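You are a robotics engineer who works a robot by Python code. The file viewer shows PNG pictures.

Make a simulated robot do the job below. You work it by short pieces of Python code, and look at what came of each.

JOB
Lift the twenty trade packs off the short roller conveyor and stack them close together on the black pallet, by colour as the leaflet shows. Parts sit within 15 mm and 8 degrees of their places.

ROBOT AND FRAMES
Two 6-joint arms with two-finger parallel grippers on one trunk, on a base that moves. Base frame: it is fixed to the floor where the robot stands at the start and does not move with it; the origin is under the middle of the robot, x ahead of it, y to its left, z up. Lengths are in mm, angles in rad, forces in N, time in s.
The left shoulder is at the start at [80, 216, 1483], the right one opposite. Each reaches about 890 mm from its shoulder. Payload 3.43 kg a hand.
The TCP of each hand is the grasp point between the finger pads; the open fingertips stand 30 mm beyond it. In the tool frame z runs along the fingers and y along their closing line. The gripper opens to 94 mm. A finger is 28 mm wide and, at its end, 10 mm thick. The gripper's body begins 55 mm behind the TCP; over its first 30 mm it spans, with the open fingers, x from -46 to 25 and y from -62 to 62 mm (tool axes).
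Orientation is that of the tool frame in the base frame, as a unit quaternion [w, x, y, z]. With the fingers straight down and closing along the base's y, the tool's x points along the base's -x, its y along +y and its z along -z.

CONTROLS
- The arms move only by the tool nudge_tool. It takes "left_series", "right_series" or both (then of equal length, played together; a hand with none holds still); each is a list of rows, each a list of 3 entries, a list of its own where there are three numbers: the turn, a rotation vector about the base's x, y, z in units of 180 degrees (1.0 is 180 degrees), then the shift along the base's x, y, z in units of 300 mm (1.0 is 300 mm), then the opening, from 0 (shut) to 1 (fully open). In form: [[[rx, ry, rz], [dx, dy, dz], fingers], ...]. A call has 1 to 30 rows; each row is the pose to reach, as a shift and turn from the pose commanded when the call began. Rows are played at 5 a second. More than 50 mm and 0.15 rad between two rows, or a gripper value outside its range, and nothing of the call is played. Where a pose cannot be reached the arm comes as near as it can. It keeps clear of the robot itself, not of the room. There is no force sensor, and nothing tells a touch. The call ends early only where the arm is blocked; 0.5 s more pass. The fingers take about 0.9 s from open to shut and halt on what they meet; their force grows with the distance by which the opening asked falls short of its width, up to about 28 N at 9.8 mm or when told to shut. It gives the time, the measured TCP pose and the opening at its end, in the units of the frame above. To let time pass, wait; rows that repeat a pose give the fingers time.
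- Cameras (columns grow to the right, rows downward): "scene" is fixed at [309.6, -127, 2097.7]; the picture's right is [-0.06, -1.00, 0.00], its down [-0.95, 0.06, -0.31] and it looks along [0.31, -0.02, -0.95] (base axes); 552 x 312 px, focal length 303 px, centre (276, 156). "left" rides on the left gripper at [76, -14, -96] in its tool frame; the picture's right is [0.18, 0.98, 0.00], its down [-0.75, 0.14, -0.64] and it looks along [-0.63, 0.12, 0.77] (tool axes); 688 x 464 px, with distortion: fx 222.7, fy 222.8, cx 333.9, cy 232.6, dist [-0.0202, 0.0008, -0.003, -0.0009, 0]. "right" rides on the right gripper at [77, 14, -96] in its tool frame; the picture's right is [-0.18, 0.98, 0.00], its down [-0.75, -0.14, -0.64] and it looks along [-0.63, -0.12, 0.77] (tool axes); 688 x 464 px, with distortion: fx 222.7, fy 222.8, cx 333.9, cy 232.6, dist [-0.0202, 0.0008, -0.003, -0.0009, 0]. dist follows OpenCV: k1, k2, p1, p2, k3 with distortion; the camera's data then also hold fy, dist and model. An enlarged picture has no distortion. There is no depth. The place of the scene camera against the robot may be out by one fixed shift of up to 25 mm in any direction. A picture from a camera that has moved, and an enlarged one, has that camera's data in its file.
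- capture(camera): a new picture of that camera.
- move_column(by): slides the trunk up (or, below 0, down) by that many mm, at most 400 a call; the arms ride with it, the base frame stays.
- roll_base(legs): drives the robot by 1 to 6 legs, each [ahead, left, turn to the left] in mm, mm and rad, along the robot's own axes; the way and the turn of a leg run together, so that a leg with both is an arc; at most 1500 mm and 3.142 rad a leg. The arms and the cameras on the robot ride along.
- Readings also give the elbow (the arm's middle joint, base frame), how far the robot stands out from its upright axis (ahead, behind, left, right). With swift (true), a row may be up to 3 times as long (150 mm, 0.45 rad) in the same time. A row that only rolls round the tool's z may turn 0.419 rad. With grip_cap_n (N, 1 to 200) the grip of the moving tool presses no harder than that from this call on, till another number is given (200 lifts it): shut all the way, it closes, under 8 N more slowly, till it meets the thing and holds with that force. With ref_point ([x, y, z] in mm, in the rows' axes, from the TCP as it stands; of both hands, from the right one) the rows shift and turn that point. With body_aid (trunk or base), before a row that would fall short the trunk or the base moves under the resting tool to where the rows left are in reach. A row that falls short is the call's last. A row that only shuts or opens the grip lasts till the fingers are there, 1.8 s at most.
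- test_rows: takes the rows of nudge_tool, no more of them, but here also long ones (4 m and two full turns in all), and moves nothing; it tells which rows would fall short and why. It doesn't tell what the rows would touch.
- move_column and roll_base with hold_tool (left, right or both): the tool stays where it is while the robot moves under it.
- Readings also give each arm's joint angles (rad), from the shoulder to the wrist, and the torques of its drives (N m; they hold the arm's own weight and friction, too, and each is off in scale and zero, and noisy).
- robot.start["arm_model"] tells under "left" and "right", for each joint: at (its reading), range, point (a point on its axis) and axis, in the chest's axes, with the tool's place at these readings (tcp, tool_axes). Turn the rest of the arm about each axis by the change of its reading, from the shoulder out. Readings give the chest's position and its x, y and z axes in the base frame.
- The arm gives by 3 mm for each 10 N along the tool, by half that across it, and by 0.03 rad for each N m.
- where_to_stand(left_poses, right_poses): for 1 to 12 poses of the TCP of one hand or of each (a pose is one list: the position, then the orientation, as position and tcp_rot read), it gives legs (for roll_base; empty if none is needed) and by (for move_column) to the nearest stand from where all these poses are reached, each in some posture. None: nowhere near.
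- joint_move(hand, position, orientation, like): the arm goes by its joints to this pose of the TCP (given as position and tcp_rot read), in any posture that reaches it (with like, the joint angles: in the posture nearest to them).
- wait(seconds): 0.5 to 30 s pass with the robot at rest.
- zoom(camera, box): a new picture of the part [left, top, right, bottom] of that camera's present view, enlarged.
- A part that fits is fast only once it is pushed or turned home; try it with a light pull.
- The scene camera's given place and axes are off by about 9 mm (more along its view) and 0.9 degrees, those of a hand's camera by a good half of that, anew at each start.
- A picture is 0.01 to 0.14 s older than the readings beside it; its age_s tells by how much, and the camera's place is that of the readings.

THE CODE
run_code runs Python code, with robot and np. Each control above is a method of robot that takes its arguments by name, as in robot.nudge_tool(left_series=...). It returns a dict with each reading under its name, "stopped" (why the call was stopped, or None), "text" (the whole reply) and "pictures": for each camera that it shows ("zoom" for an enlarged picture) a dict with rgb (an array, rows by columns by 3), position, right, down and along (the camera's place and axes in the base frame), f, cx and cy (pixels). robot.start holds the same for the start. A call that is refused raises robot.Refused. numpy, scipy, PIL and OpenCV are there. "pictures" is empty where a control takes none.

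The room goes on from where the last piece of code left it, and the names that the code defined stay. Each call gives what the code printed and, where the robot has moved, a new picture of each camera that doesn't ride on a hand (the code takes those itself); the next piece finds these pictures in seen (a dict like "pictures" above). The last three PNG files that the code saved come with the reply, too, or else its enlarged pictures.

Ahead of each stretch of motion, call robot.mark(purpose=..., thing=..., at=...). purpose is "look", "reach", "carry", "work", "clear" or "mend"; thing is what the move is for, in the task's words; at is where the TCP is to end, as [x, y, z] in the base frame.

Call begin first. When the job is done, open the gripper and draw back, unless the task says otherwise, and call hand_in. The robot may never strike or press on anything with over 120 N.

Request:
begin()

```text
The code runs in /workdir/runs/start0.
t: 0.0
left_position: [553.1, 204.3, 1021.9]
left_tcp_rot: [0.0, 0.0, 1.0, 0.0]
left_gripper_width: 94.1
left_joint angles: [-0.026, 0.356, 0.0, 1.553, 0.0, -1.909, 0.026]
left_joint torques: [0.14, 17.05, 0.1, 7.53, -0.09, 0.07, 0.0]
left_elbow: [238.4, 210.7, 1153.8]
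right_position: [459.3, -212.4, 1022.4]
right_tcp_rot: [0.0, -0.001, 1.0, 0.0]
right_gripper_width: 93.8
right_joint angles: [-0.01, 0.108, 0.0, 1.899, -0.002, -2.005, 0.009]
right_joint torques: [0.84, 11.3, 0.17, 6.87, -0.05, -0.03, 0.09]
right_elbow: [155.3, -217.2, 1127.6]
trunk travel left (down, up): [-814.0, 26.0]
robot x, y, heading: [-1.0, 0.5, -0.004]
stands out: [599.0, 332.0, 304.0, 305.0]
chest position: [0.2, 0.6, 1482.7]
chest axes: [[1.0, 0.0, -0.0002], [0.0, 1.0, 0.0], [0.0002, 0.0, 1.0]]
at 0 s; pictures: scene
```

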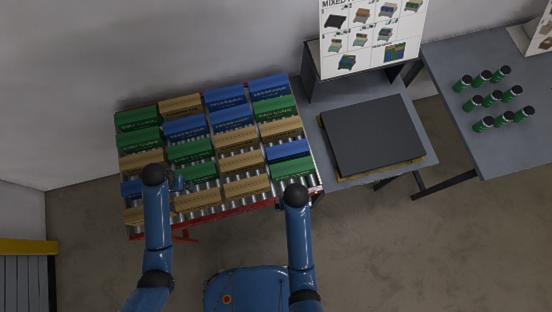

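```python
from PIL import Image
import cv2, json
print(robot.start.keys())
print(robot.start['arm_model'])
def save(p,name,scale=1):
    im=Image.fromarray(np.asarray(p['rgb']).astype(np.uint8))
    if scale!=1: im=im.resize((int(im.width*scale),int(im.height*scale)),Image.LANCZOS)
    im.save(name)
z1=robot.zoom(camera='scene',box=[310,0,440,85])['pictures']['zoom']
save(z1,'leaf.png')
z2=robot.zoom(camera='scene',box=[100,60,340,250])['pictures']['zoom']
save(z2,'conv.png')
z3=robot.zoom(camera='scene',box=[290,70,450,210])['pictures']['zoom']
save(z3,'pal.png')
for z in (z1,z2,z3): print({k:(v if k!='rgb' else v.shape) for k,v in z.items()})
```

```text
dict_keys(['stopped', 'text', 't', 'left_position', 'left_tcp_rot', 'left_gripper_width', 'left_joint angles', 'left_joint torques', 'left_elbow', 'right_position', 'right_tcp_rot', 'right_gripper_width', 'right_joint angles', 'right_joint torques', 'right_elbow', 'trunk travel left (down, up)', 'robot x, y, heading', 'stands out', 'chest position', 'chest axes', 'pictures', 'arm_model'])
{'left': {'at': [-0.02566, 0.3564, 0.0, 1.55352, 0.0, -1.90991, 0.02566], 'range': [[-1.8675, 1.8675], [-1.15192, 2.16421], [0.0, 0.0], [0.03491, 2.56563], [-2.86234, 2.86234], [-2.00713, 2.00713], [-3.00197, 3.00197]], 'point': [[79.6, 215.6, 102.1], [79.7, 215.6, 0.2], [117.6, 214.7, -101.7], [240.8, 211.5, -326.5], [348.9, 208.7, -327.6], [552.5, 203.5, -255.7], [552.5, 203.5, -325.7]], 'axis': [[-0.0002, 0.0, 1.0], [-0.0256, -0.9997, 0.0], [0.0, 0.0, 0.0], [-0.0256, -0.9997, 0.0], [-0.9427, 0.0242, -0.3328], [-0.0256, -0.9997, 0.0], [-0.0002, 0.0, 1.0]], 'slides': [False, False, False, False, False, False, False], 'tcp': [552.5, 203.5, -460.7], 'tool_axes': [[-1.0, 0.0, -0.0002], [0.0, 1.0, 0.0], [0.0002, 0.0, -1.0]]}, 'right': {'at':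 [-0.01047, 0.10838, 0.0, 1.89805, -0.00105, -2.00538, 0.00838], 'range': [[-1.8675, 1.8675], [-1.15192, 2.16421], [0.0, 0.0], [0.03491, 2.56563], [-2.86234, 2.86234], [-2.00713, 2.00713], [-3.00197, 3.00197]], 'point': [[79.6, -215.6, 102.1], [79.7, -215.6, 0.2], [91.4, -215.5, -107.9], [155.7, -214.8, -356.1], [263.5, -213.7, -346.7], [459.2, -211.7, -255.5], [459.3, -211.7, -325.5]], 'axis': [[0.0002, 0.0, -1.0], [0.0104, -0.9999, 0.0], [0.0, 0.0, 0.0], [0.0104, -0.9999, 0.0], [0.9065, 0.0095, 0.4222], [0.01, -0.9999, 0.0009], [0.0012, -0.0009, -1.0]], 'slides': [False, False, False, False, False, False, False], 'tcp': [459.5, -211.9, -460.5], 'tool_axes': [[-1.0, -0.0017, -0.0012], [-0.0017, 1.0, -0.0009], [0.0012, -0.0009, -1.0]]}}
{'position': array([ 309.6, -127. , 2097.7]), 'right': array([-0.0636, -0.998 ,  0.    ]), 'down': array([-0.9477,  0.0604, -0.3135]), 'along': array([ 0.3129, -0.0199, -0.9496]), 'f': 1111.3, 'cx': -87.4, 'cy': 572.6, 'age_s': 0.036, 'rgb': (312, 552, 3)}
{'position': array([ 309.6, -127. , 2097.7]), 'right': array([-0.0636, -0.998 ,  0.    ]), 'down': array([-0.9477,  0.0604, -0.3135]), 'along': array([ 0.3129, -0.0199, -0.9496]), 'f': 497.2, 'cx': 368.0, 'cy': 157.6, 'age_s': 0.036, 'rgb': (312, 552, 3)}
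{'position': array([ 309.6, -127. , 2097.7]), 'right': array([-0.0636, -0.998 ,  0.    ]), 'down': array([-0.9477,  0.0604, -0.3135]), 'along': array([ 0.3129, -0.0199, -0.9496]), 'f': 674.7, 'cx': 66.5, 'cy': 191.7, 'age_s': 0.036, 'rgb': (312, 552, 3)}
at 0 s; pictures: leaf.png, conv.png, pal.png
```

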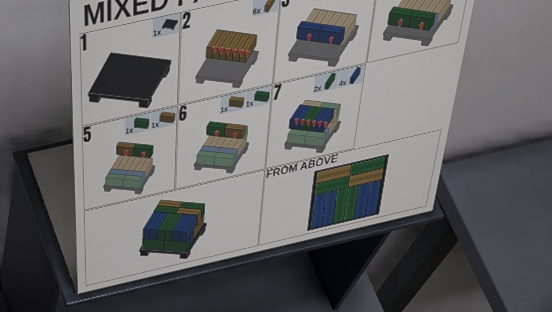

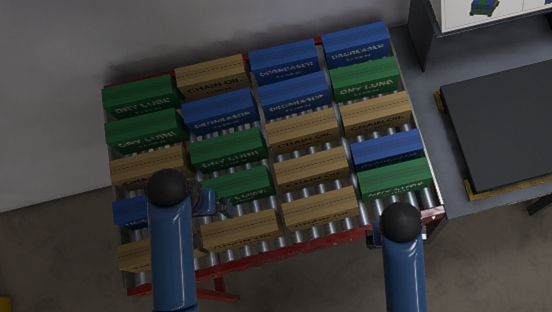

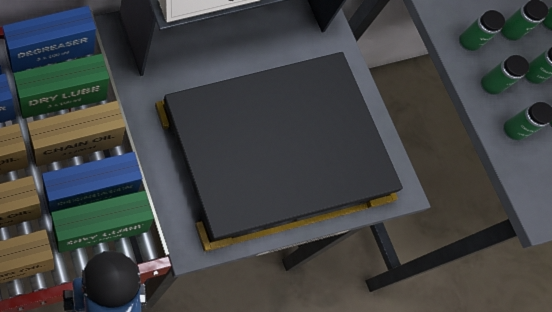

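```python
def zm(box,cam='scene'):
    return robot.zoom(camera=cam,box=box)['pictures']['zoom']
save(zm([318,0,378,34]),'a.png',2)
save(zm([370,0,430,34]),'b.png',2)
save(zm([320,26,410,77]),'c.png',2)
```

```text
at 0 s; pictures: a.png, b.png, c.png
```

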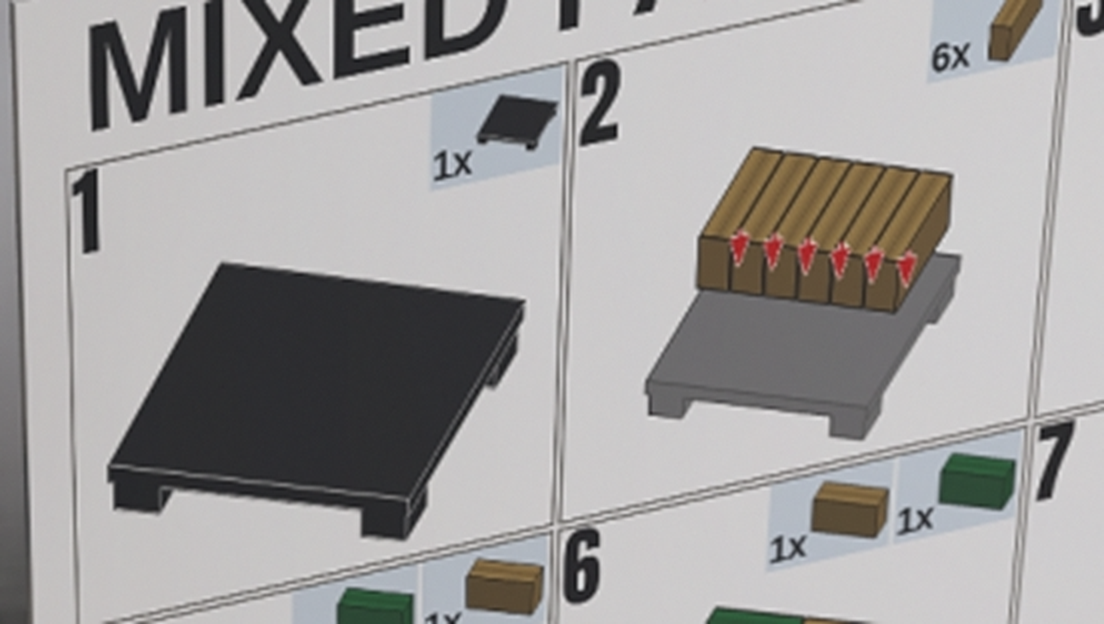

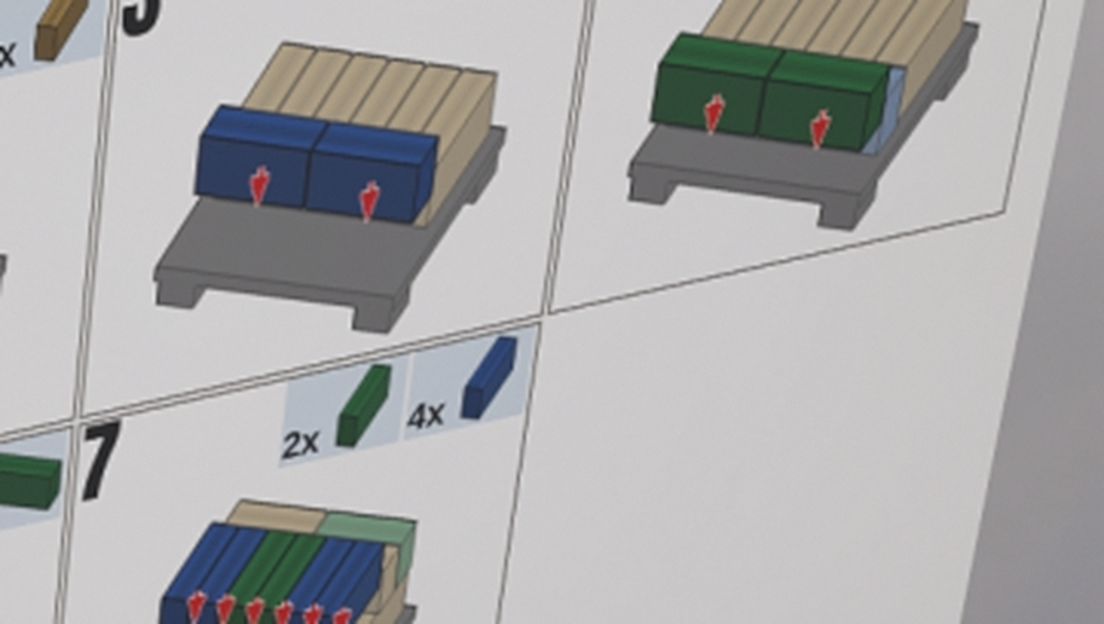

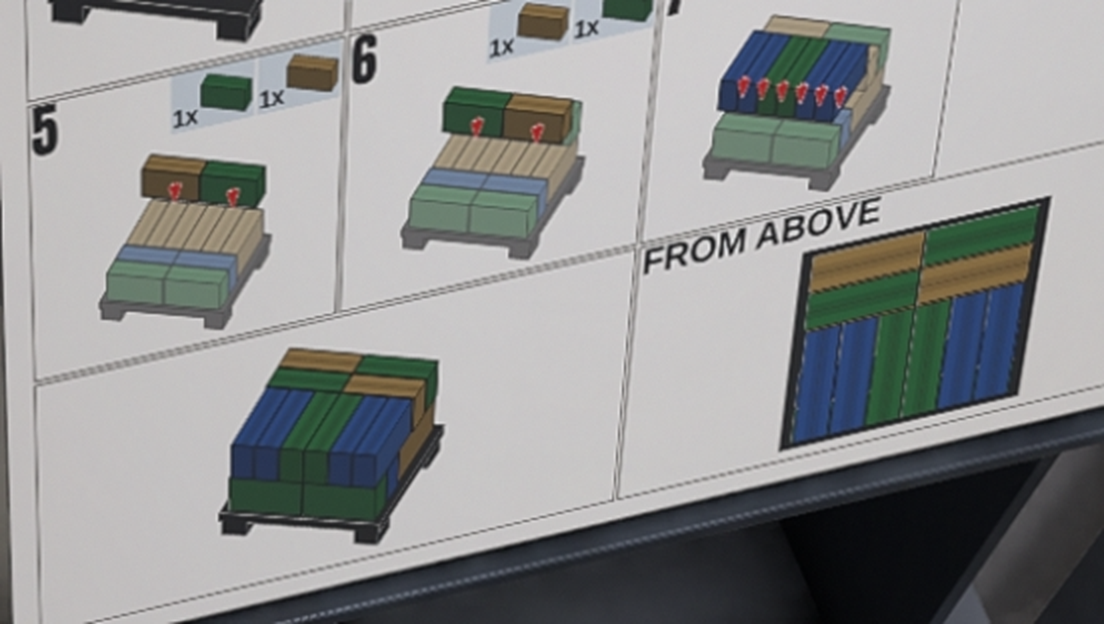

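```python
L0=robot.capture(camera='left')['pictures']['left']
R0=robot.capture(camera='right')['pictures']['right']
S0=robot.capture(camera='scene')['pictures']['scene']
save(L0,'a.png',1.6);save(R0,'b.png',1.6);save(S0,'c.png',2)
for z in (L0,R0): print({k:(v if k!='rgb' else v.shape) for k,v in z.items()})
```

```text
{'position': array([ 475.1,  188.9, 1117.6]), 'right': array([-1.836e-01,  9.830e-01, -3.000e-04]), 'down': array([0.7539, 0.141 , 0.6417]), 'along': array([ 0.6309,  0.1176, -0.7669]), 'f': 222.7, 'cx': 333.9, 'cy': 232.6, 'fy': 222.8, 'dist': array([-0.0202,  0.0008, -0.003 , -0.0009,  0.    ]), 'model': 'radial', 'age_s': 0.037, 'rgb': (464, 688, 3)}
{'position': array([ 382.2, -197.6, 1118.5]), 'right': array([1.828e-01, 9.831e-01, 8.000e-04]), 'down': array([ 0.754 , -0.1407,  0.6416]), 'along': array([ 0.6309, -0.1167, -0.767 ]), 'f': 222.7, 'cx': 333.9, 'cy': 232.6, 'fy': 222.8, 'dist': array([-0.0202,  0.0008, -0.003 , -0.0009,  0.    ]), 'model': 'radial', 'age_s': 0.022, 'rgb': (464, 688, 3)}
at 0 s; pictures: a.png, b.png, c.png
```

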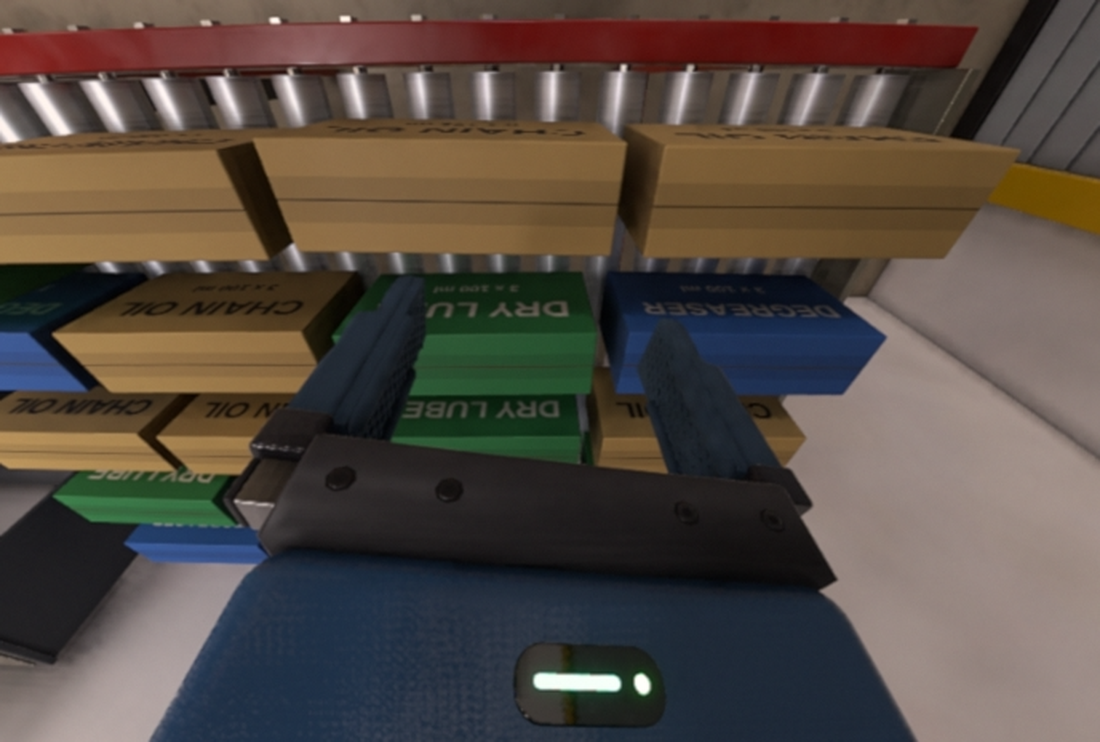

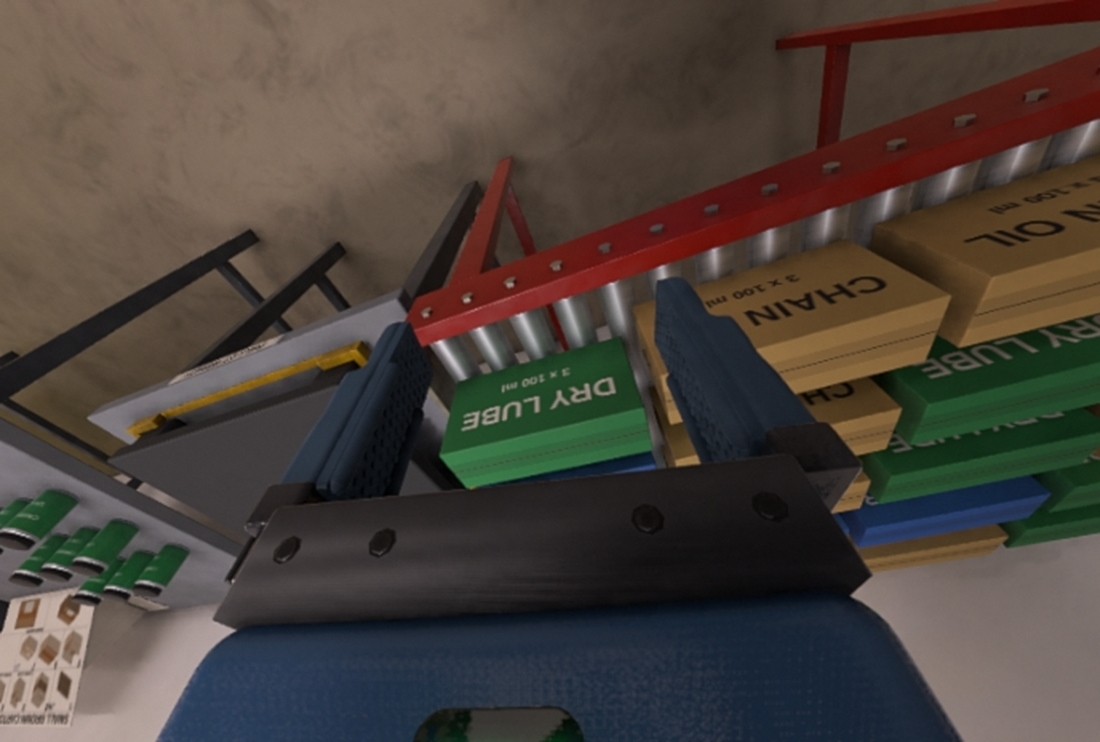

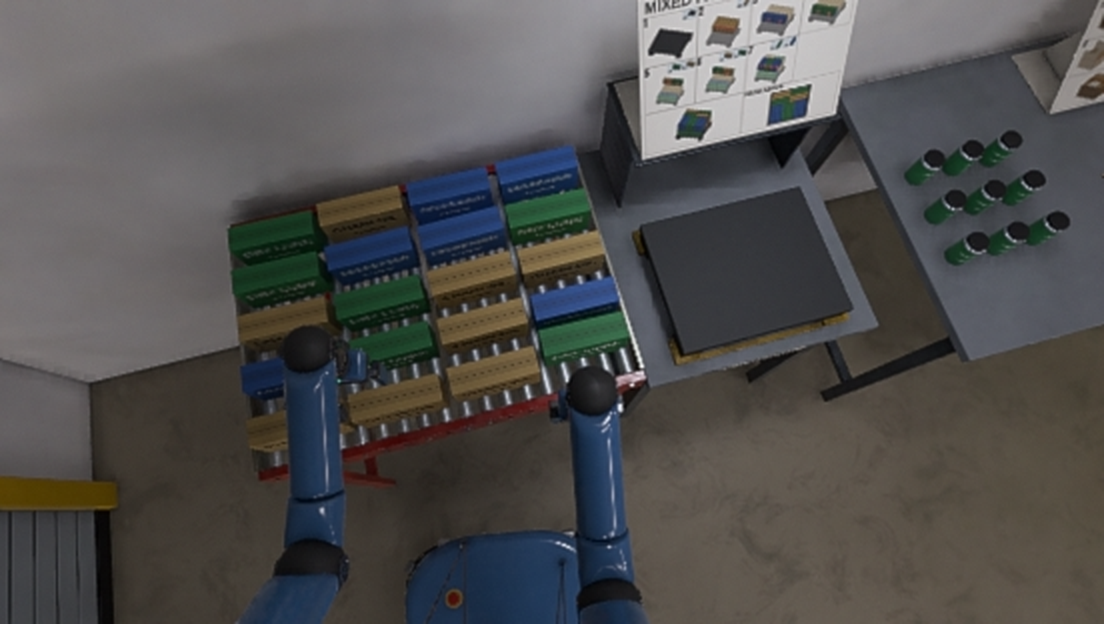

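```python
import time
from scipy.spatial.transform import Rotation as Rot
from scipy.optimize import least_squares
def mosaic(cam,box,k):
    # returns pinhole picture at k times the base focal length
    base=robot.capture(camera=cam)['pictures'][cam]
    H,W=base['rgb'].shape[:2]
    tw,th=W/k,H/k
    x0,y0,x1,y1=box
    f=base['f']*k
    OW,OH=int((x1-x0)*k),int((y1-y0)*k)
    cx=(base['cx']-x0)*k; cy=(base['cy']-y0)*k
    acc=np.zeros((OH,OW,3),np.float32); wt=np.zeros((OH,OW),np.float32)
    nx=max(1,int(np.ceil((x1-x0-tw)/(tw*0.92)))+1); ny=max(1,int(np.ceil((y1-y0-th)/(th*0.92)))+1)
    xs=np.linspace(x0,max(x0,x1-tw),nx); ys=np.linspace(y0,max(y0,y1-th),ny)
    for y in ys:
        for x in xs:
            b=[int(x),int(y),int(min(W,x+tw+0.999)),int(min(H,y+th+0.999))]
            z=robot.zoom(camera=cam,box=b)['pictures']['zoom']
            Rz=np.array([z['right'],z['down'],z['along']]); Rb=np.array([base['right'],base['down'],base['along']])
            Kz=np.array([[z['f'],0,z['cx']-0.5],[0,z.get('fy',z['f']),z['cy']-0.5],[0,0,1]]);Kb=np.array([[f,0,cx-0.5],[0,f,cy-0.5],[0,0,1]])
            Hm=Kb@Rb@np.linalg.inv(Rz)@np.linalg.inv(Kz)
            h,w=z['rgb'].shape[:2]
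            ww=np.outer(np.minimum(np.minimum(np.arange(h),np.arange(h)[::-1]),20),np.minimum(np.minimum(np.arange(w),np.arange(w)[::-1]),20)).astype(np.float32)+1e-3
            a=cv2.warpPerspective(z['rgb'].astype(np.float32),Hm,(OW,OH),flags=cv2.INTER_LINEAR,borderMode=cv2.BORDER_REPLICATE)
            m=cv2.warpPerspective(ww,Hm,(OW,OH))
            acc+=a*m[...,None]; wt+=m
    out=dict(position=base['position'],right=base['right'],down=base['down'],along=base['along'],f=f,cx=cx,cy=cy)
    out['rgb']=np.clip(acc/np.maximum(wt,1e-6)[...,None],0,255).astype(np.uint8)
    return out
t=time.time()
MS=mosaic('scene',[100,55,460,250],5)
print(time.time()-t, MS['rgb'].shape)
Image.fromarray(MS['rgb'][:, :1150]).save('a.png')
Image.fromarray(MS['rgb'][:800, 900:]).save('b.png')
```

```text
14.562155723571777 (975, 1800, 3)
at 0 s; pictures: a.png, b.png
```

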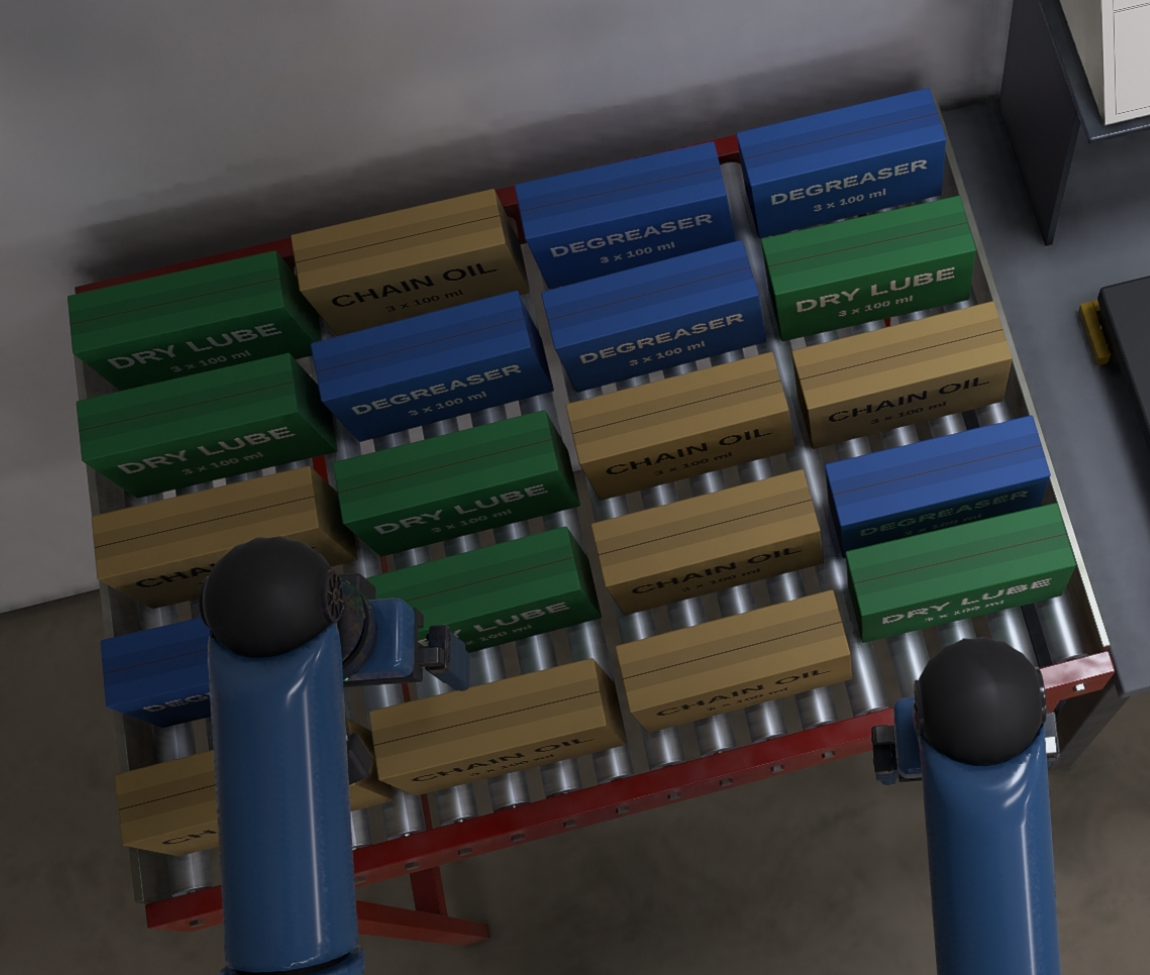

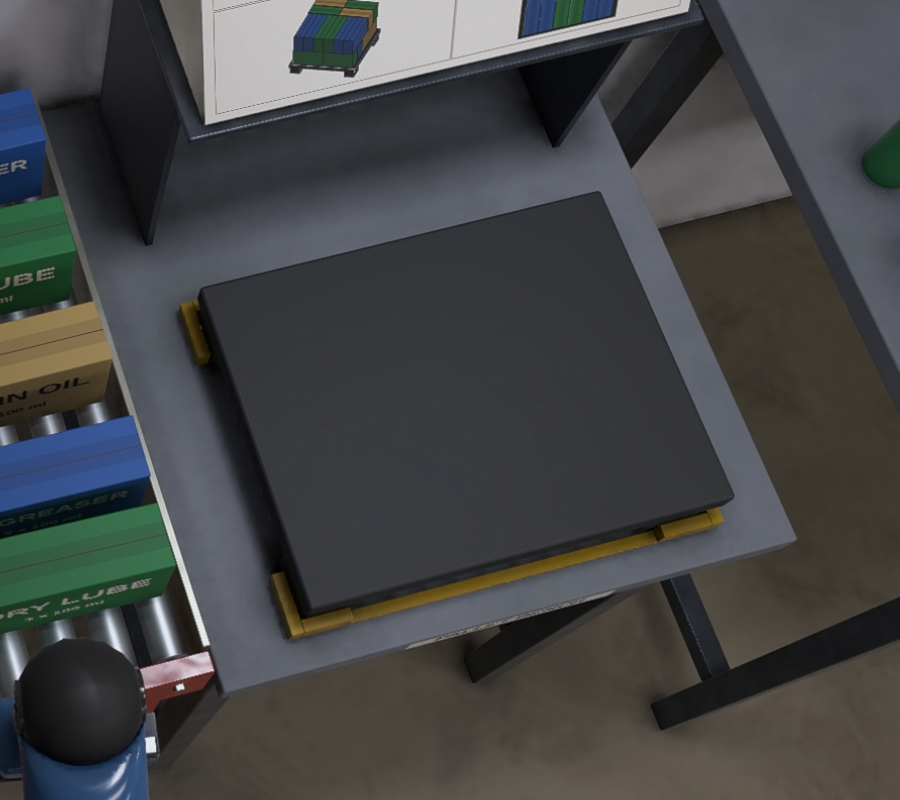

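```python
ML=mosaic('left',[0,0,688,400],2.5)
MR=mosaic('right',[0,60,688,464],2.5)
Image.fromarray(ML['rgb']).save('a.png')
Image.fromarray(MR['rgb']).save('b.png')
save(zm([90,195,200,255],'right'),'c.png',1.5)
```

```text
at 0 s; pictures: a.png, b.png, c.png
```

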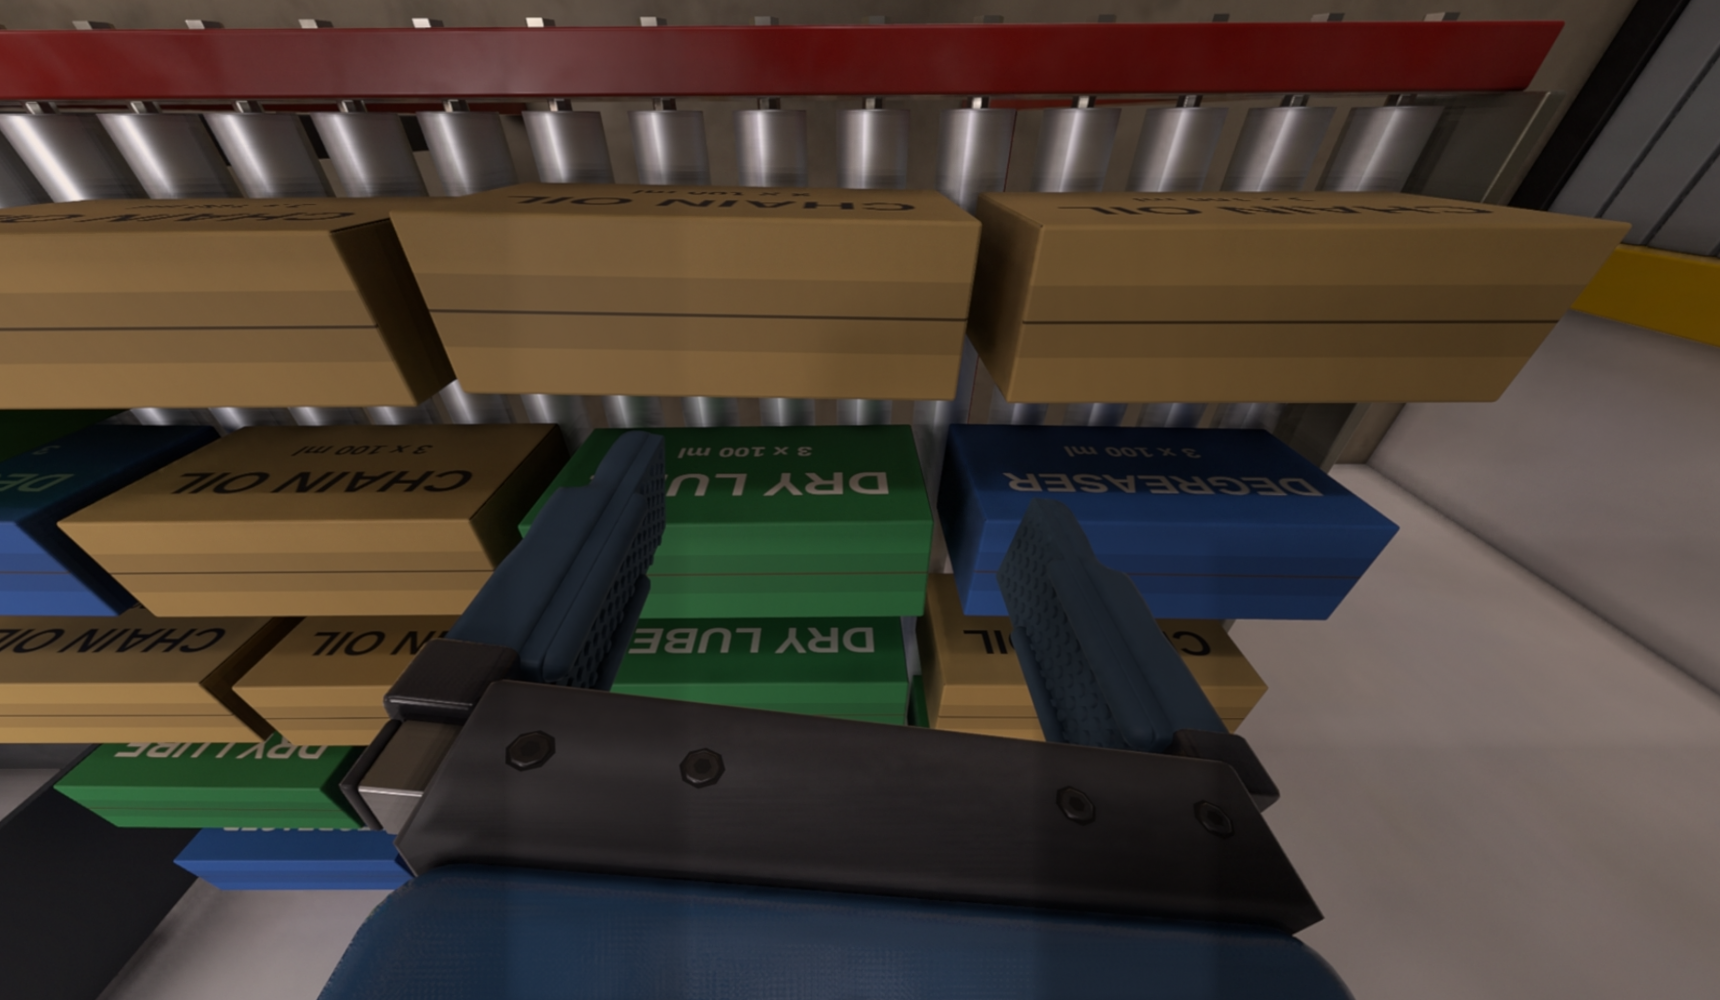

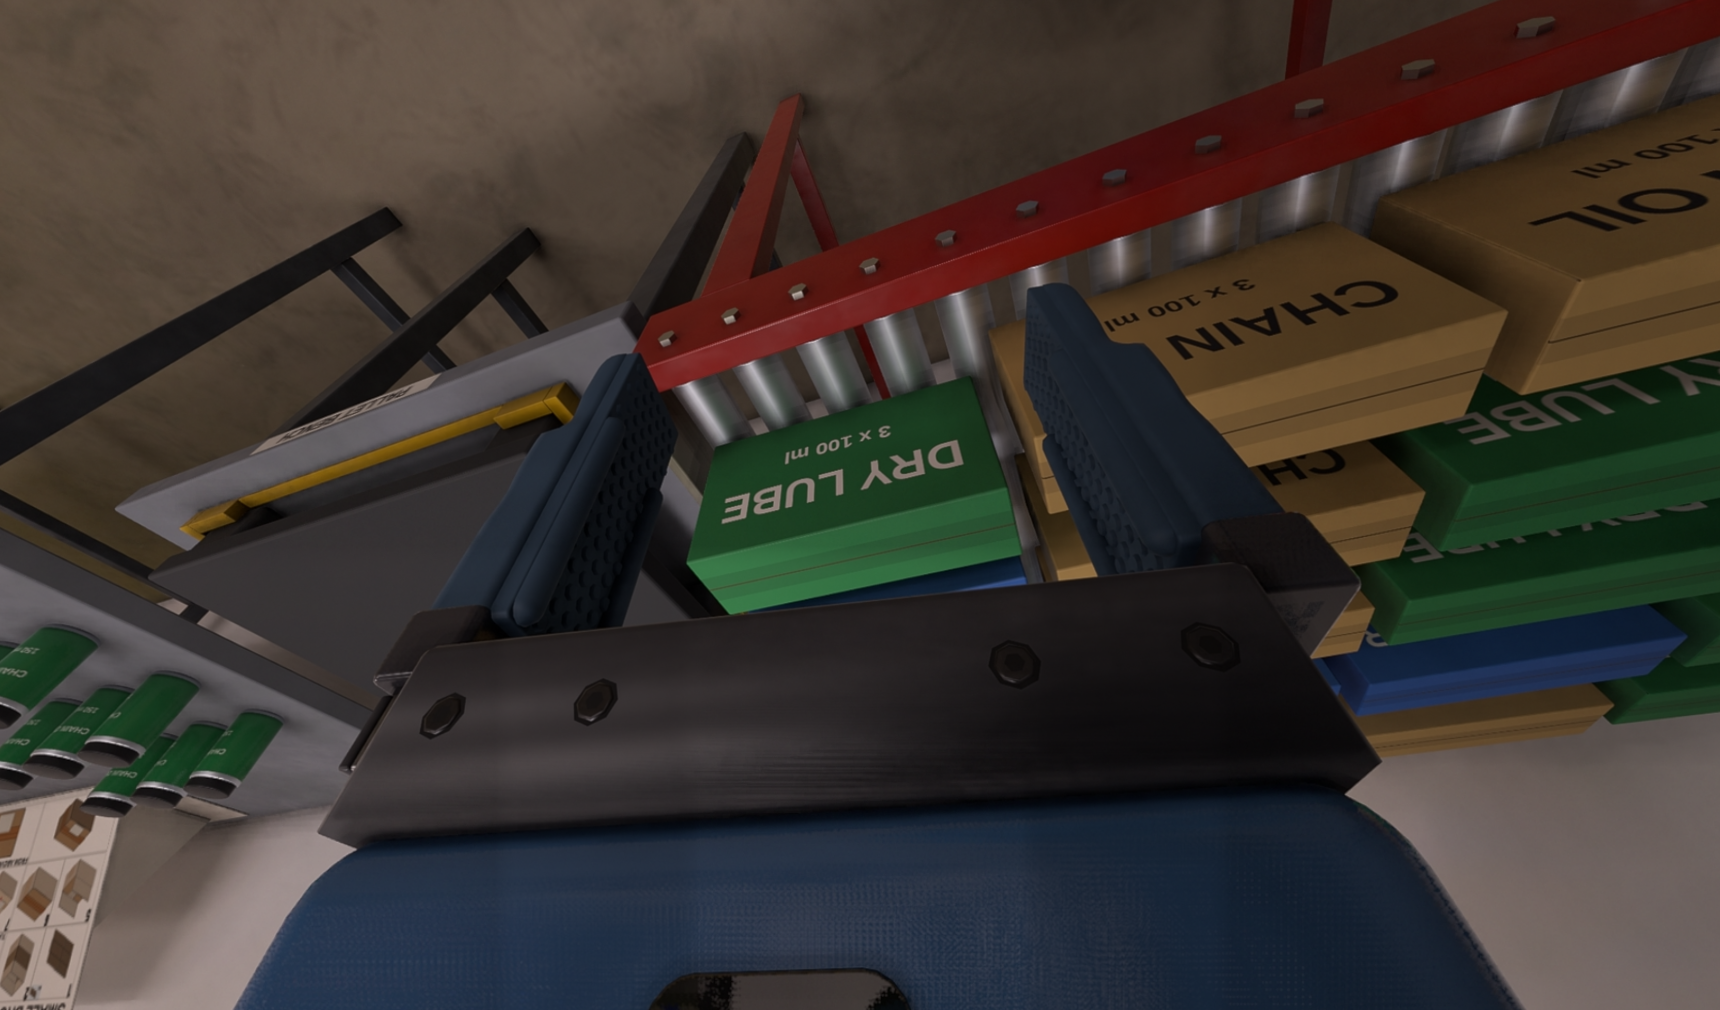

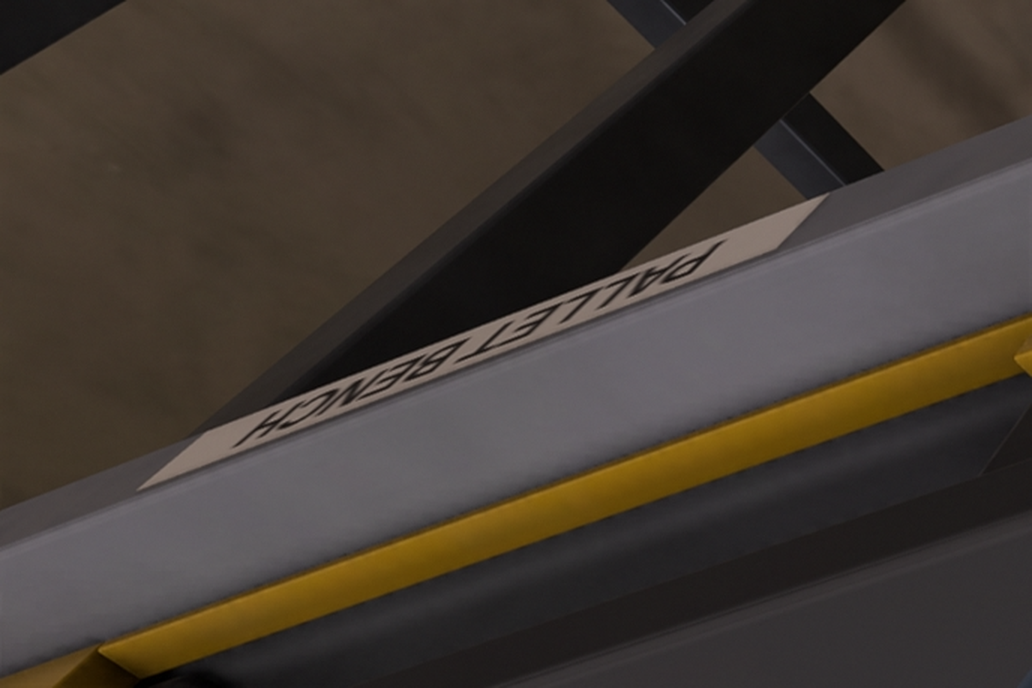

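```python
obsS={
'15':dict(FL=(68,296),FR=(277,252),NL=(75,357),NR=(290,311)),
'14':dict(FL=(77,402),FR=(290,353),NL=(83,461),NR=(303,413)),
'13':dict(FL=(93,516),FR=(310,466),NL=(100,583),NR=(322,530)),
'12':dict(FL=(101,640),NL=(107,708)),
'11':dict(FL=(116,775),NL=(123,846)),
'25':dict(FL=(291,236),FR=(495,190),NL=(302,292),NR=(507,246)),
'24':dict(FL=(312,343),FR=(519,292),NL=(324,402),NR=(534,351)),
'23':dict(FL=(335,461),FR=(546,411),NL=(346,524),NR=(561,473)),
'22':dict(FR=(567,528),NR=(583,594)),
'21':dict(FL=(371,712),FR=(592,659),NL=(382,781),NR=(608,727)),
'35':dict(FL=(516,184),FR=(714,142),NL=(529,239),NR=(729,196)),
'34':dict(FL=(542,292),FR=(742,241),NL=(555,349),NR=(759,297)),
'33':dict(FL=(567,404),FR=(773,352),NL=(582,464),NR=(791,412)),
'32':dict(FL=(592,523),FR=(802,471),NL=(606,588),NR=(820,534)),
'31':dict(FL=(616,645),FR=(833,591),NL=(631,711),NR=(851,656)),
'45':dict(FL=(737,133),FR=(930,89),NL=(753,185),NR=(946,141)),
'44':dict(FL=(762,239),FR=(959,197),NL=(777,295),NR=(976,252)),
'43':dict(FL=(793,352),FR=(992,303),NL=(809,410),NR=(1011,361)),
'42':dict(FL=(827,465),FR=(1031,417),NL=(842,527),NR=(1050,477)),
'41':dict(FL=(846,552),FR=(1056,504),NL=(862,615),NR=(1075,566)),
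'P':dict(FL=(1100,289),FR=(1500,191),NL=(1206,612),NR=(1634,497))}
obsL={
'11':dict(NR=(1041,225),NL=(1629,223),FR=(1008,402),FL=(1497,401),NRb=(984,194),NLb=(1398,193)),
'21':dict(NR=(390,211),NL=(979,220),FL=(953,399),FR=(466,392),NLb=(938,191),NRb=(522,184)),
'31':dict(NL=(331,231),FL=(416,405)),
'12':dict(NR=(981,519),NL=(1398,527),FR=(965,615),FL=(1327,619),NRb=(950,424),NLb=(1268,429)),
'22':dict(NL=(932,517),FL=(924,615),NR=(519,526),NLb=(911,425),NRb=(594,429)),
'32':dict(NL=(470,518),NR=(58,523),FR=(157,616),NLb=(558,424),NRb=(247,427)),
'13':dict(NL=(1267,687),NR=(942,685)),'23':dict(NL=(908,681)),'33':dict(NR=(233,688)),'43':dict(NL=(201,682)),
'44':dict(NR=(54,789),FR=(118,827),NL=(322,789)),'45':dict(NR=(174,861),FR=(220,889))}
obsR={
'41':dict(NR=(687,563),NL=(1007,487),FL=(1021,556),FR=(730,614),NLb=(971,377),NRb=(717,448)),
'31':dict(NL=(1506,314),FL=(1465,413),NLb=(1337,223),NRb=(989,329),FR=(1049,514)),
'21':dict(NR=(1578,281),FR=(1527,394),NRb=(1380,199)),
'32':dict(NL=(1425,492),FL=(1398,556)),'22':dict(NR=(1469,485),FR=(1444,549)),'23':dict(NR=(1412,598),FR=(1394,643)),
'24':dict(NL=(1687,636),NR=(1368,683),FR=(1357,713)),'25':dict(NL=(1613,706)),'P':dict(NR=(150,577))}
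def camR(c): 
    M=np.array([c['right'],c['down'],c['along']],float); u,s,vt=np.linalg.svd(M); return u@vt
def corr(c,d):
    R=camR(c); o=dict(c); o['position']=np.asarray(c['position'],float)+R.T@d[:3]
    R2=Rot.from_rotvec(d[3:6]).as_matrix()@R
    o['right'],o['down'],o['along']=R2; return o
def proj(c,P):
    P=np.atleast_2d(P); q=(P-c['position'])@np.array([c['right'],c['down'],c['along']]).T
    x=q[:,0]/q[:,2];y=q[:,1]/q[:,2]
    if 'dist' in c:
        k1,k2,p1,p2,k3=c['dist']; r2=x*x+y*y; g=1+k1*r2+k2*r2*r2
        x,y=x*g+2*p1*x*y+p2*(r2+2*x*x), y*g+p1*(r2+2*y*y)+2*p2*x*y
    return np.c_[c['f']*x+c['cx'],c.get('fy',c['f'])*y+c['cy']]
def ray(c,uv):
    d=np.array([(uv[0]-c['cx'])/c['f'],(uv[1]-c['cy'])/c['f'],1.0]); d=camR(c).T@d; return d/np.linalg.norm(d)
def hit(c,uv,z):
    d=ray(c,uv); return c['position']+d*(z-c['position'][2])/d[2]
def corner(pose,dim,zt,k):
    x,y,a=pose; L,W,H=dim
    u=(W/2 if k[0]=='F' else -W/2); v=(L/2 if k[1]=='L' else -L/2)
    return np.array([x+u*np.cos(a)-v*np.sin(a),y+u*np.sin(a)+v*np.cos(a),zt-(H if k.endswith('b') else 0)])
names=[k for k in obsS if k!='P']
x0=[0]*18+[150,50,90,900, 330,280,830]
for n in names+['P']:
    c=np.mean([hit(MS,uv,900) for uv in obsS[n].values()],0); x0+=[c[0],c[1],0.18]
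x0=np.array(x0,float)
def res(x,det=False):
    r=[];lab=[]
    for i,(c,o) in enumerate(((MS,obsS),(ML,obsL),(MR,obsR))):
        cc=corr(c,x[6*i:6*i+6])
        for n,d in o.items():
            j=(names+['P']).index(n); pose=x[25+3*j:28+3*j]
            dim,zt=((x[18:21],x[21]) if n!='P' else ((x[22],x[23],0),x[24]))
            for k,uv in d.items():
                e=(proj(cc,corner(pose,dim,zt,k))[0]-uv)/1.2; r+=list(e); lab.append((i,n,k,e))
    r+=list(x[0:3]/15)+list(x[3:6]/0.01)
    for i in (1,2): r+=list(x[6*i:6*i+3]/3)+list(x[6*i+3:6*i+6]/0.005)
    return lab if det else np.array(r)
s=least_squares(res,x0,loss='soft_l1',x_scale='jac'); x=s.x
np.set_printoptions(precision=3,suppress=True,linewidth=160)
print(x[:18].reshape(3,6)); print(x[18:25])
sd=np.sqrt(np.diag(np.linalg.inv(s.jac.T@s.jac))); print(sd[:28])
for j,n in enumerate(names+['P']): print(n,x[25+3*j:27+3*j],np.degrees(x[27+3*j]).round(1))
print([(l[:3],l[3].round(1)) for l in res(x,True) if np.abs(l[3]).max()>1.8])
xBA=x.copy()
```

```text
[[ -4.127  -7.122 -14.025   0.014  -0.018  -0.006]
 [ -1.168   1.104  -3.045  -0.007   0.005   0.   ]
 [  1.119  -2.139   3.114  -0.002  -0.002   0.006]]
[178.433  55.226  96.321 920.418 406.428 319.053 826.4  ]
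[ 4.762  6.335 10.845  0.004  0.003  0.004  3.096  2.651  3.736  0.002  0.003  0.003  3.098  2.705  3.627  0.002  0.003  0.003  1.953  0.629  1.193  4.137
  5.195  3.879  5.451  6.636  5.665  0.011]
15 [908.054 416.509] 10.1
14 [812.365 401.602] 10.2
13 [709.485 380.461] 10.2
12 [603.744 365.845] 9.6
11 [497.435 346.335] 10.6
25 [955.918 229.022] 10.6
24 [853.949 207.453] 11.4
23 [743.192 186.319] 10.5
22 [639.745 169.771] 11.6
21 [531.278 150.857] 9.7
35 [992.187  35.07 ] 10.0
34 [889.533  13.863] 11.9
33 [783.682  -6.748] 11.5
32 [675.713 -25.611] 10.9
31 [571.587 -43.621] 10.7
45 [1032.586 -161.556] 10.6
44 [ 923.595 -177.739] 9.4
43 [ 817.187 -197.766] 10.8
42 [ 711.919 -219.961] 10.0
41 [ 634.739 -231.746] 9.2
P [ 793.617 -621.182] 10.8
[((0, '15', 'FL'), array([0.5, 1.8])), ((0, '15', 'NR'), array([-2.8, -1.3])), ((0, '14', 'NR'), array([-2.6, -0.5])), ((0, '13', 'NL'), array([-0.2, -2.2])), ((0, '22', 'NR'), array([-1.1, -3.1])), ((0, '21', 'FR'), array([ 2. , -0.2])), ((0, 'P', 'FL'), array([-2.4,  0.1])), ((1, '11', 'NR'), array([1.8, 0.2])), ((1, '11', 'NL'), array([3.6, 0.2])), ((1, '11', 'NRb'), array([-2.8, -0.2])), ((1, '11', 'NLb'), array([-6.6, -0.6])), ((1, '21', 'NRb'), array([4.1, 0.1])), ((1, '12', 'NR'), array([3.2, 0.4])), ((1, '12', 'NL'), array([ 2.2, -1.1])), ((1, '32', 'NRb'), array([-3.5,  0.1])), ((1, '44', 'NR'), array([ 0.2, -2.3])), ((1, '44', 'NL'), array([-2. ,  0.6])), ((2, '31', 'NL'), array([ 0.4, -2.9])), ((2, '31', 'FL'), array([-3.2,  2.6])), ((2, '31', 'NLb'), array([-2.6, -0.5])), ((2, '31', 'NRb'), array([0.3, 1.8])), ((2, '21', 'FR'), array([-6.2,  0.7])), ((2, '21', 'NRb'), array([ 2. , -0.6])), ((2, '22', 'NR'), array([ 2. , -0.2])), ((2, '22', 'FR'), array([-2.7,  1.3])), ((2, '23', 'FR'), array([-4.2,  0.3])), ((2, '25', 'NL'),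 array([ 1.3, -1.9]))]
at 0 s; pictures: none, as the robot has not moved
```

```python
ZP=zm([378,38,414,66]); save(ZP,'a.png',3); print(ZP['f']/303)
ZQ=zm([332,50,362,74]); save(ZQ,'b.png',3)
```

```text
11.133993399339934
at 0 s; pictures: a.png, b.png
```

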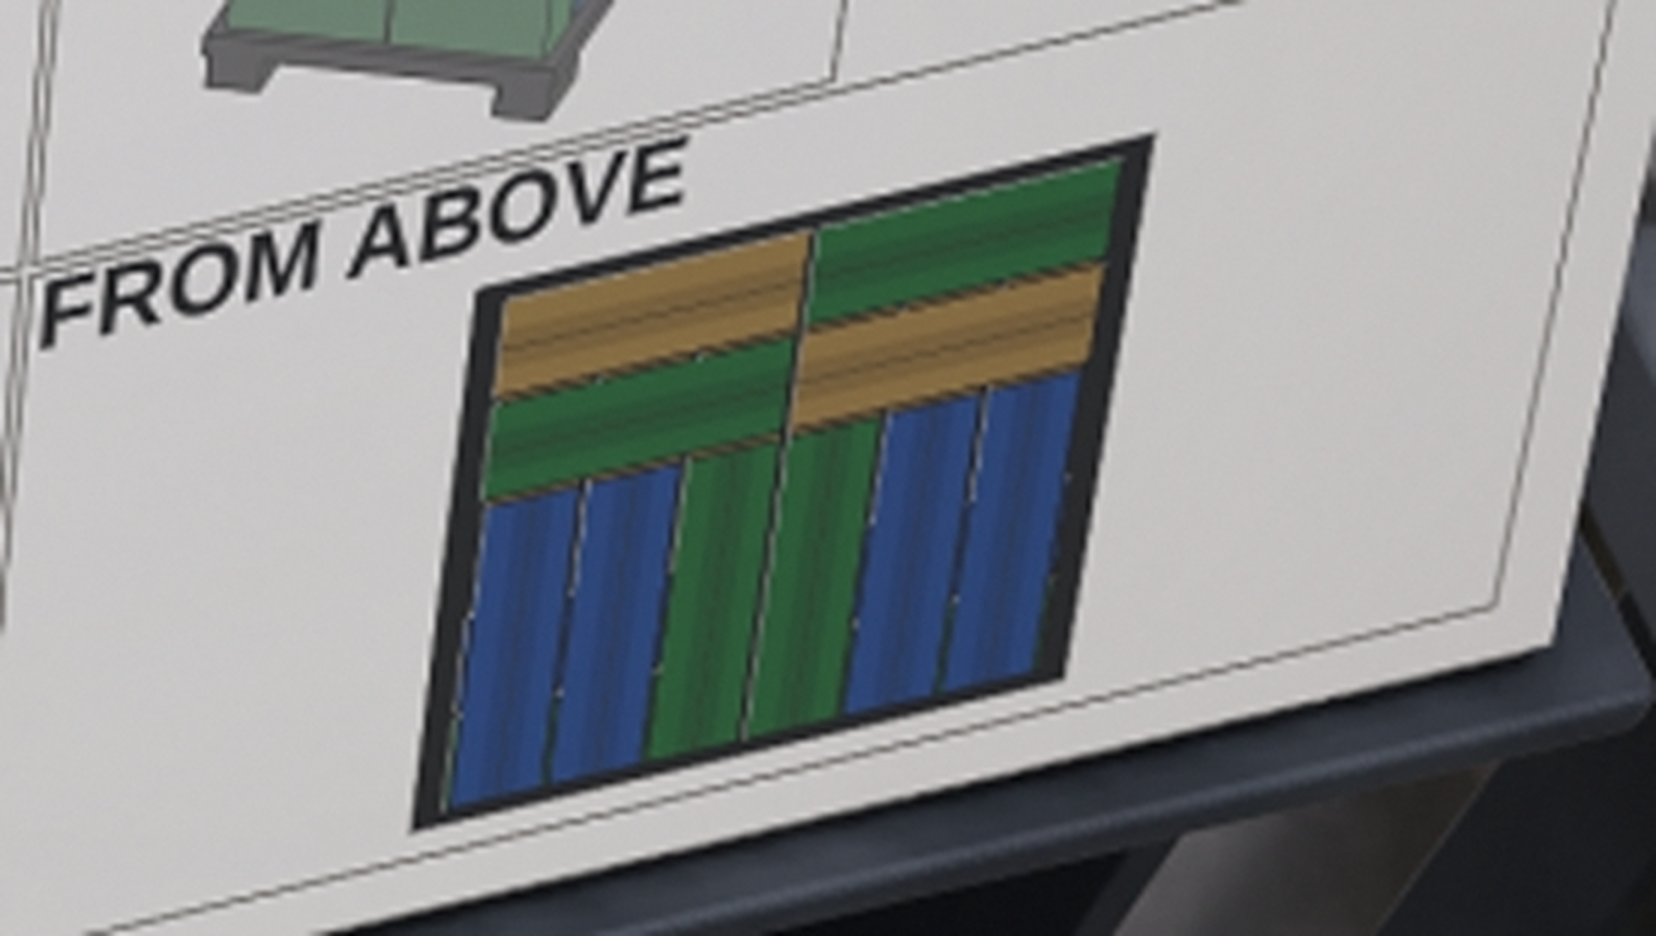

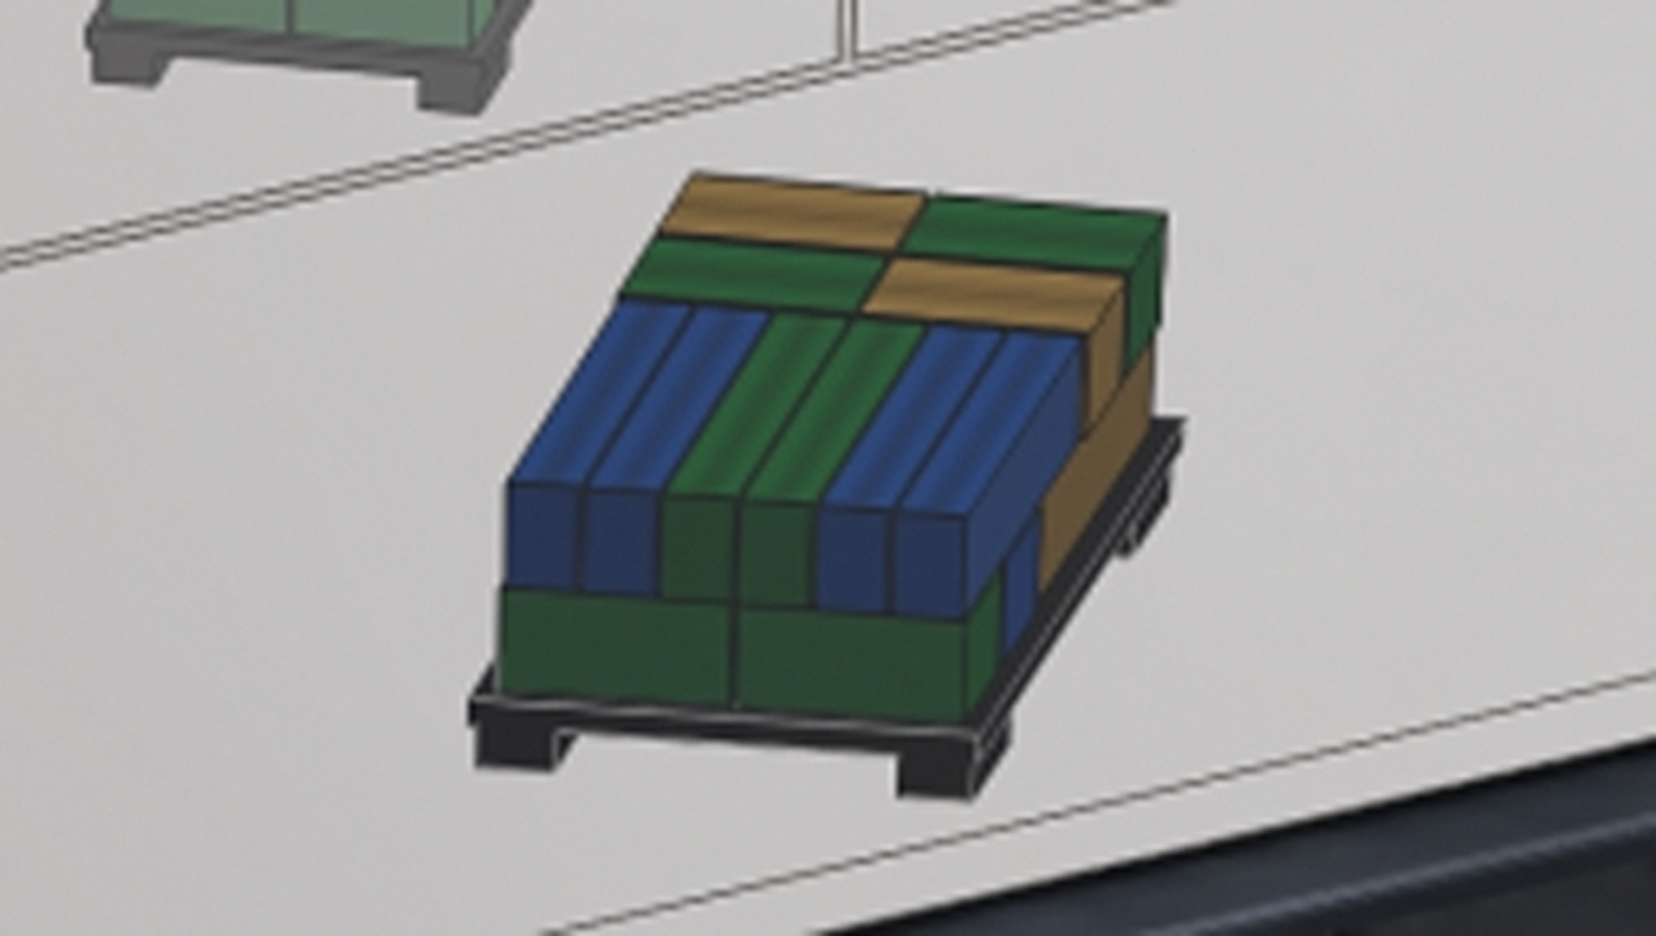

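```python
src=np.float32([[477,290],[1157,131],[1064,679],[411,833]])/3-0.5
PW,PD=406.4,319
k=3;m=20
dst=np.float32([[0,0],[PW,0],[PW,PD],[0,PD]])*k+m*k-0.5
Hh=cv2.getPerspectiveTransform(src,dst)
im=cv2.warpPerspective(ZP['rgb'],Hh,(int((PW+2*m)*k),int((PD+2*m)*k)),flags=cv2.INTER_CUBIC)
Image.fromarray(im).save('a.png')
import matplotlib; matplotlib.use('Agg'); import matplotlib.pyplot as plt
fig,ax=plt.subplots(4,1,figsize=(16,12))
xs=(np.arange(im.shape[1])+.5)/k-m-PW/2; ys=(np.arange(im.shape[0])+.5)/k-m-PD/2
for c,col in enumerate('rgb'):
    ax[0].plot(xs,im[(m+150)*k:(m+290)*k,:,c].mean(0),col)
    ax[1].plot(xs,im[(m+15)*k:(m+60)*k,:,c].mean(0),col)
    ax[2].plot(ys,im[:,(m+30)*k:(m+130)*k,c].mean(1),col)
    ax[3].plot(ys,im[:,(m+270)*k:(m+370)*k,c].mean(1),col)
for a in ax: a.set_xticks(np.arange(-210,211,15)); a.grid()
plt.tight_layout();plt.savefig('b.png')
```

```text
Traceback (most recent call last):
  File "code8", line 9, in <module>
    import matplotlib; matplotlib.use('Agg'); import matplotlib.pyplot as plt
    ^^^^^^^^^^^^^^^^^
ModuleNotFoundError: No module named 'matplotlib'
at 0 s; pictures: a.png
```

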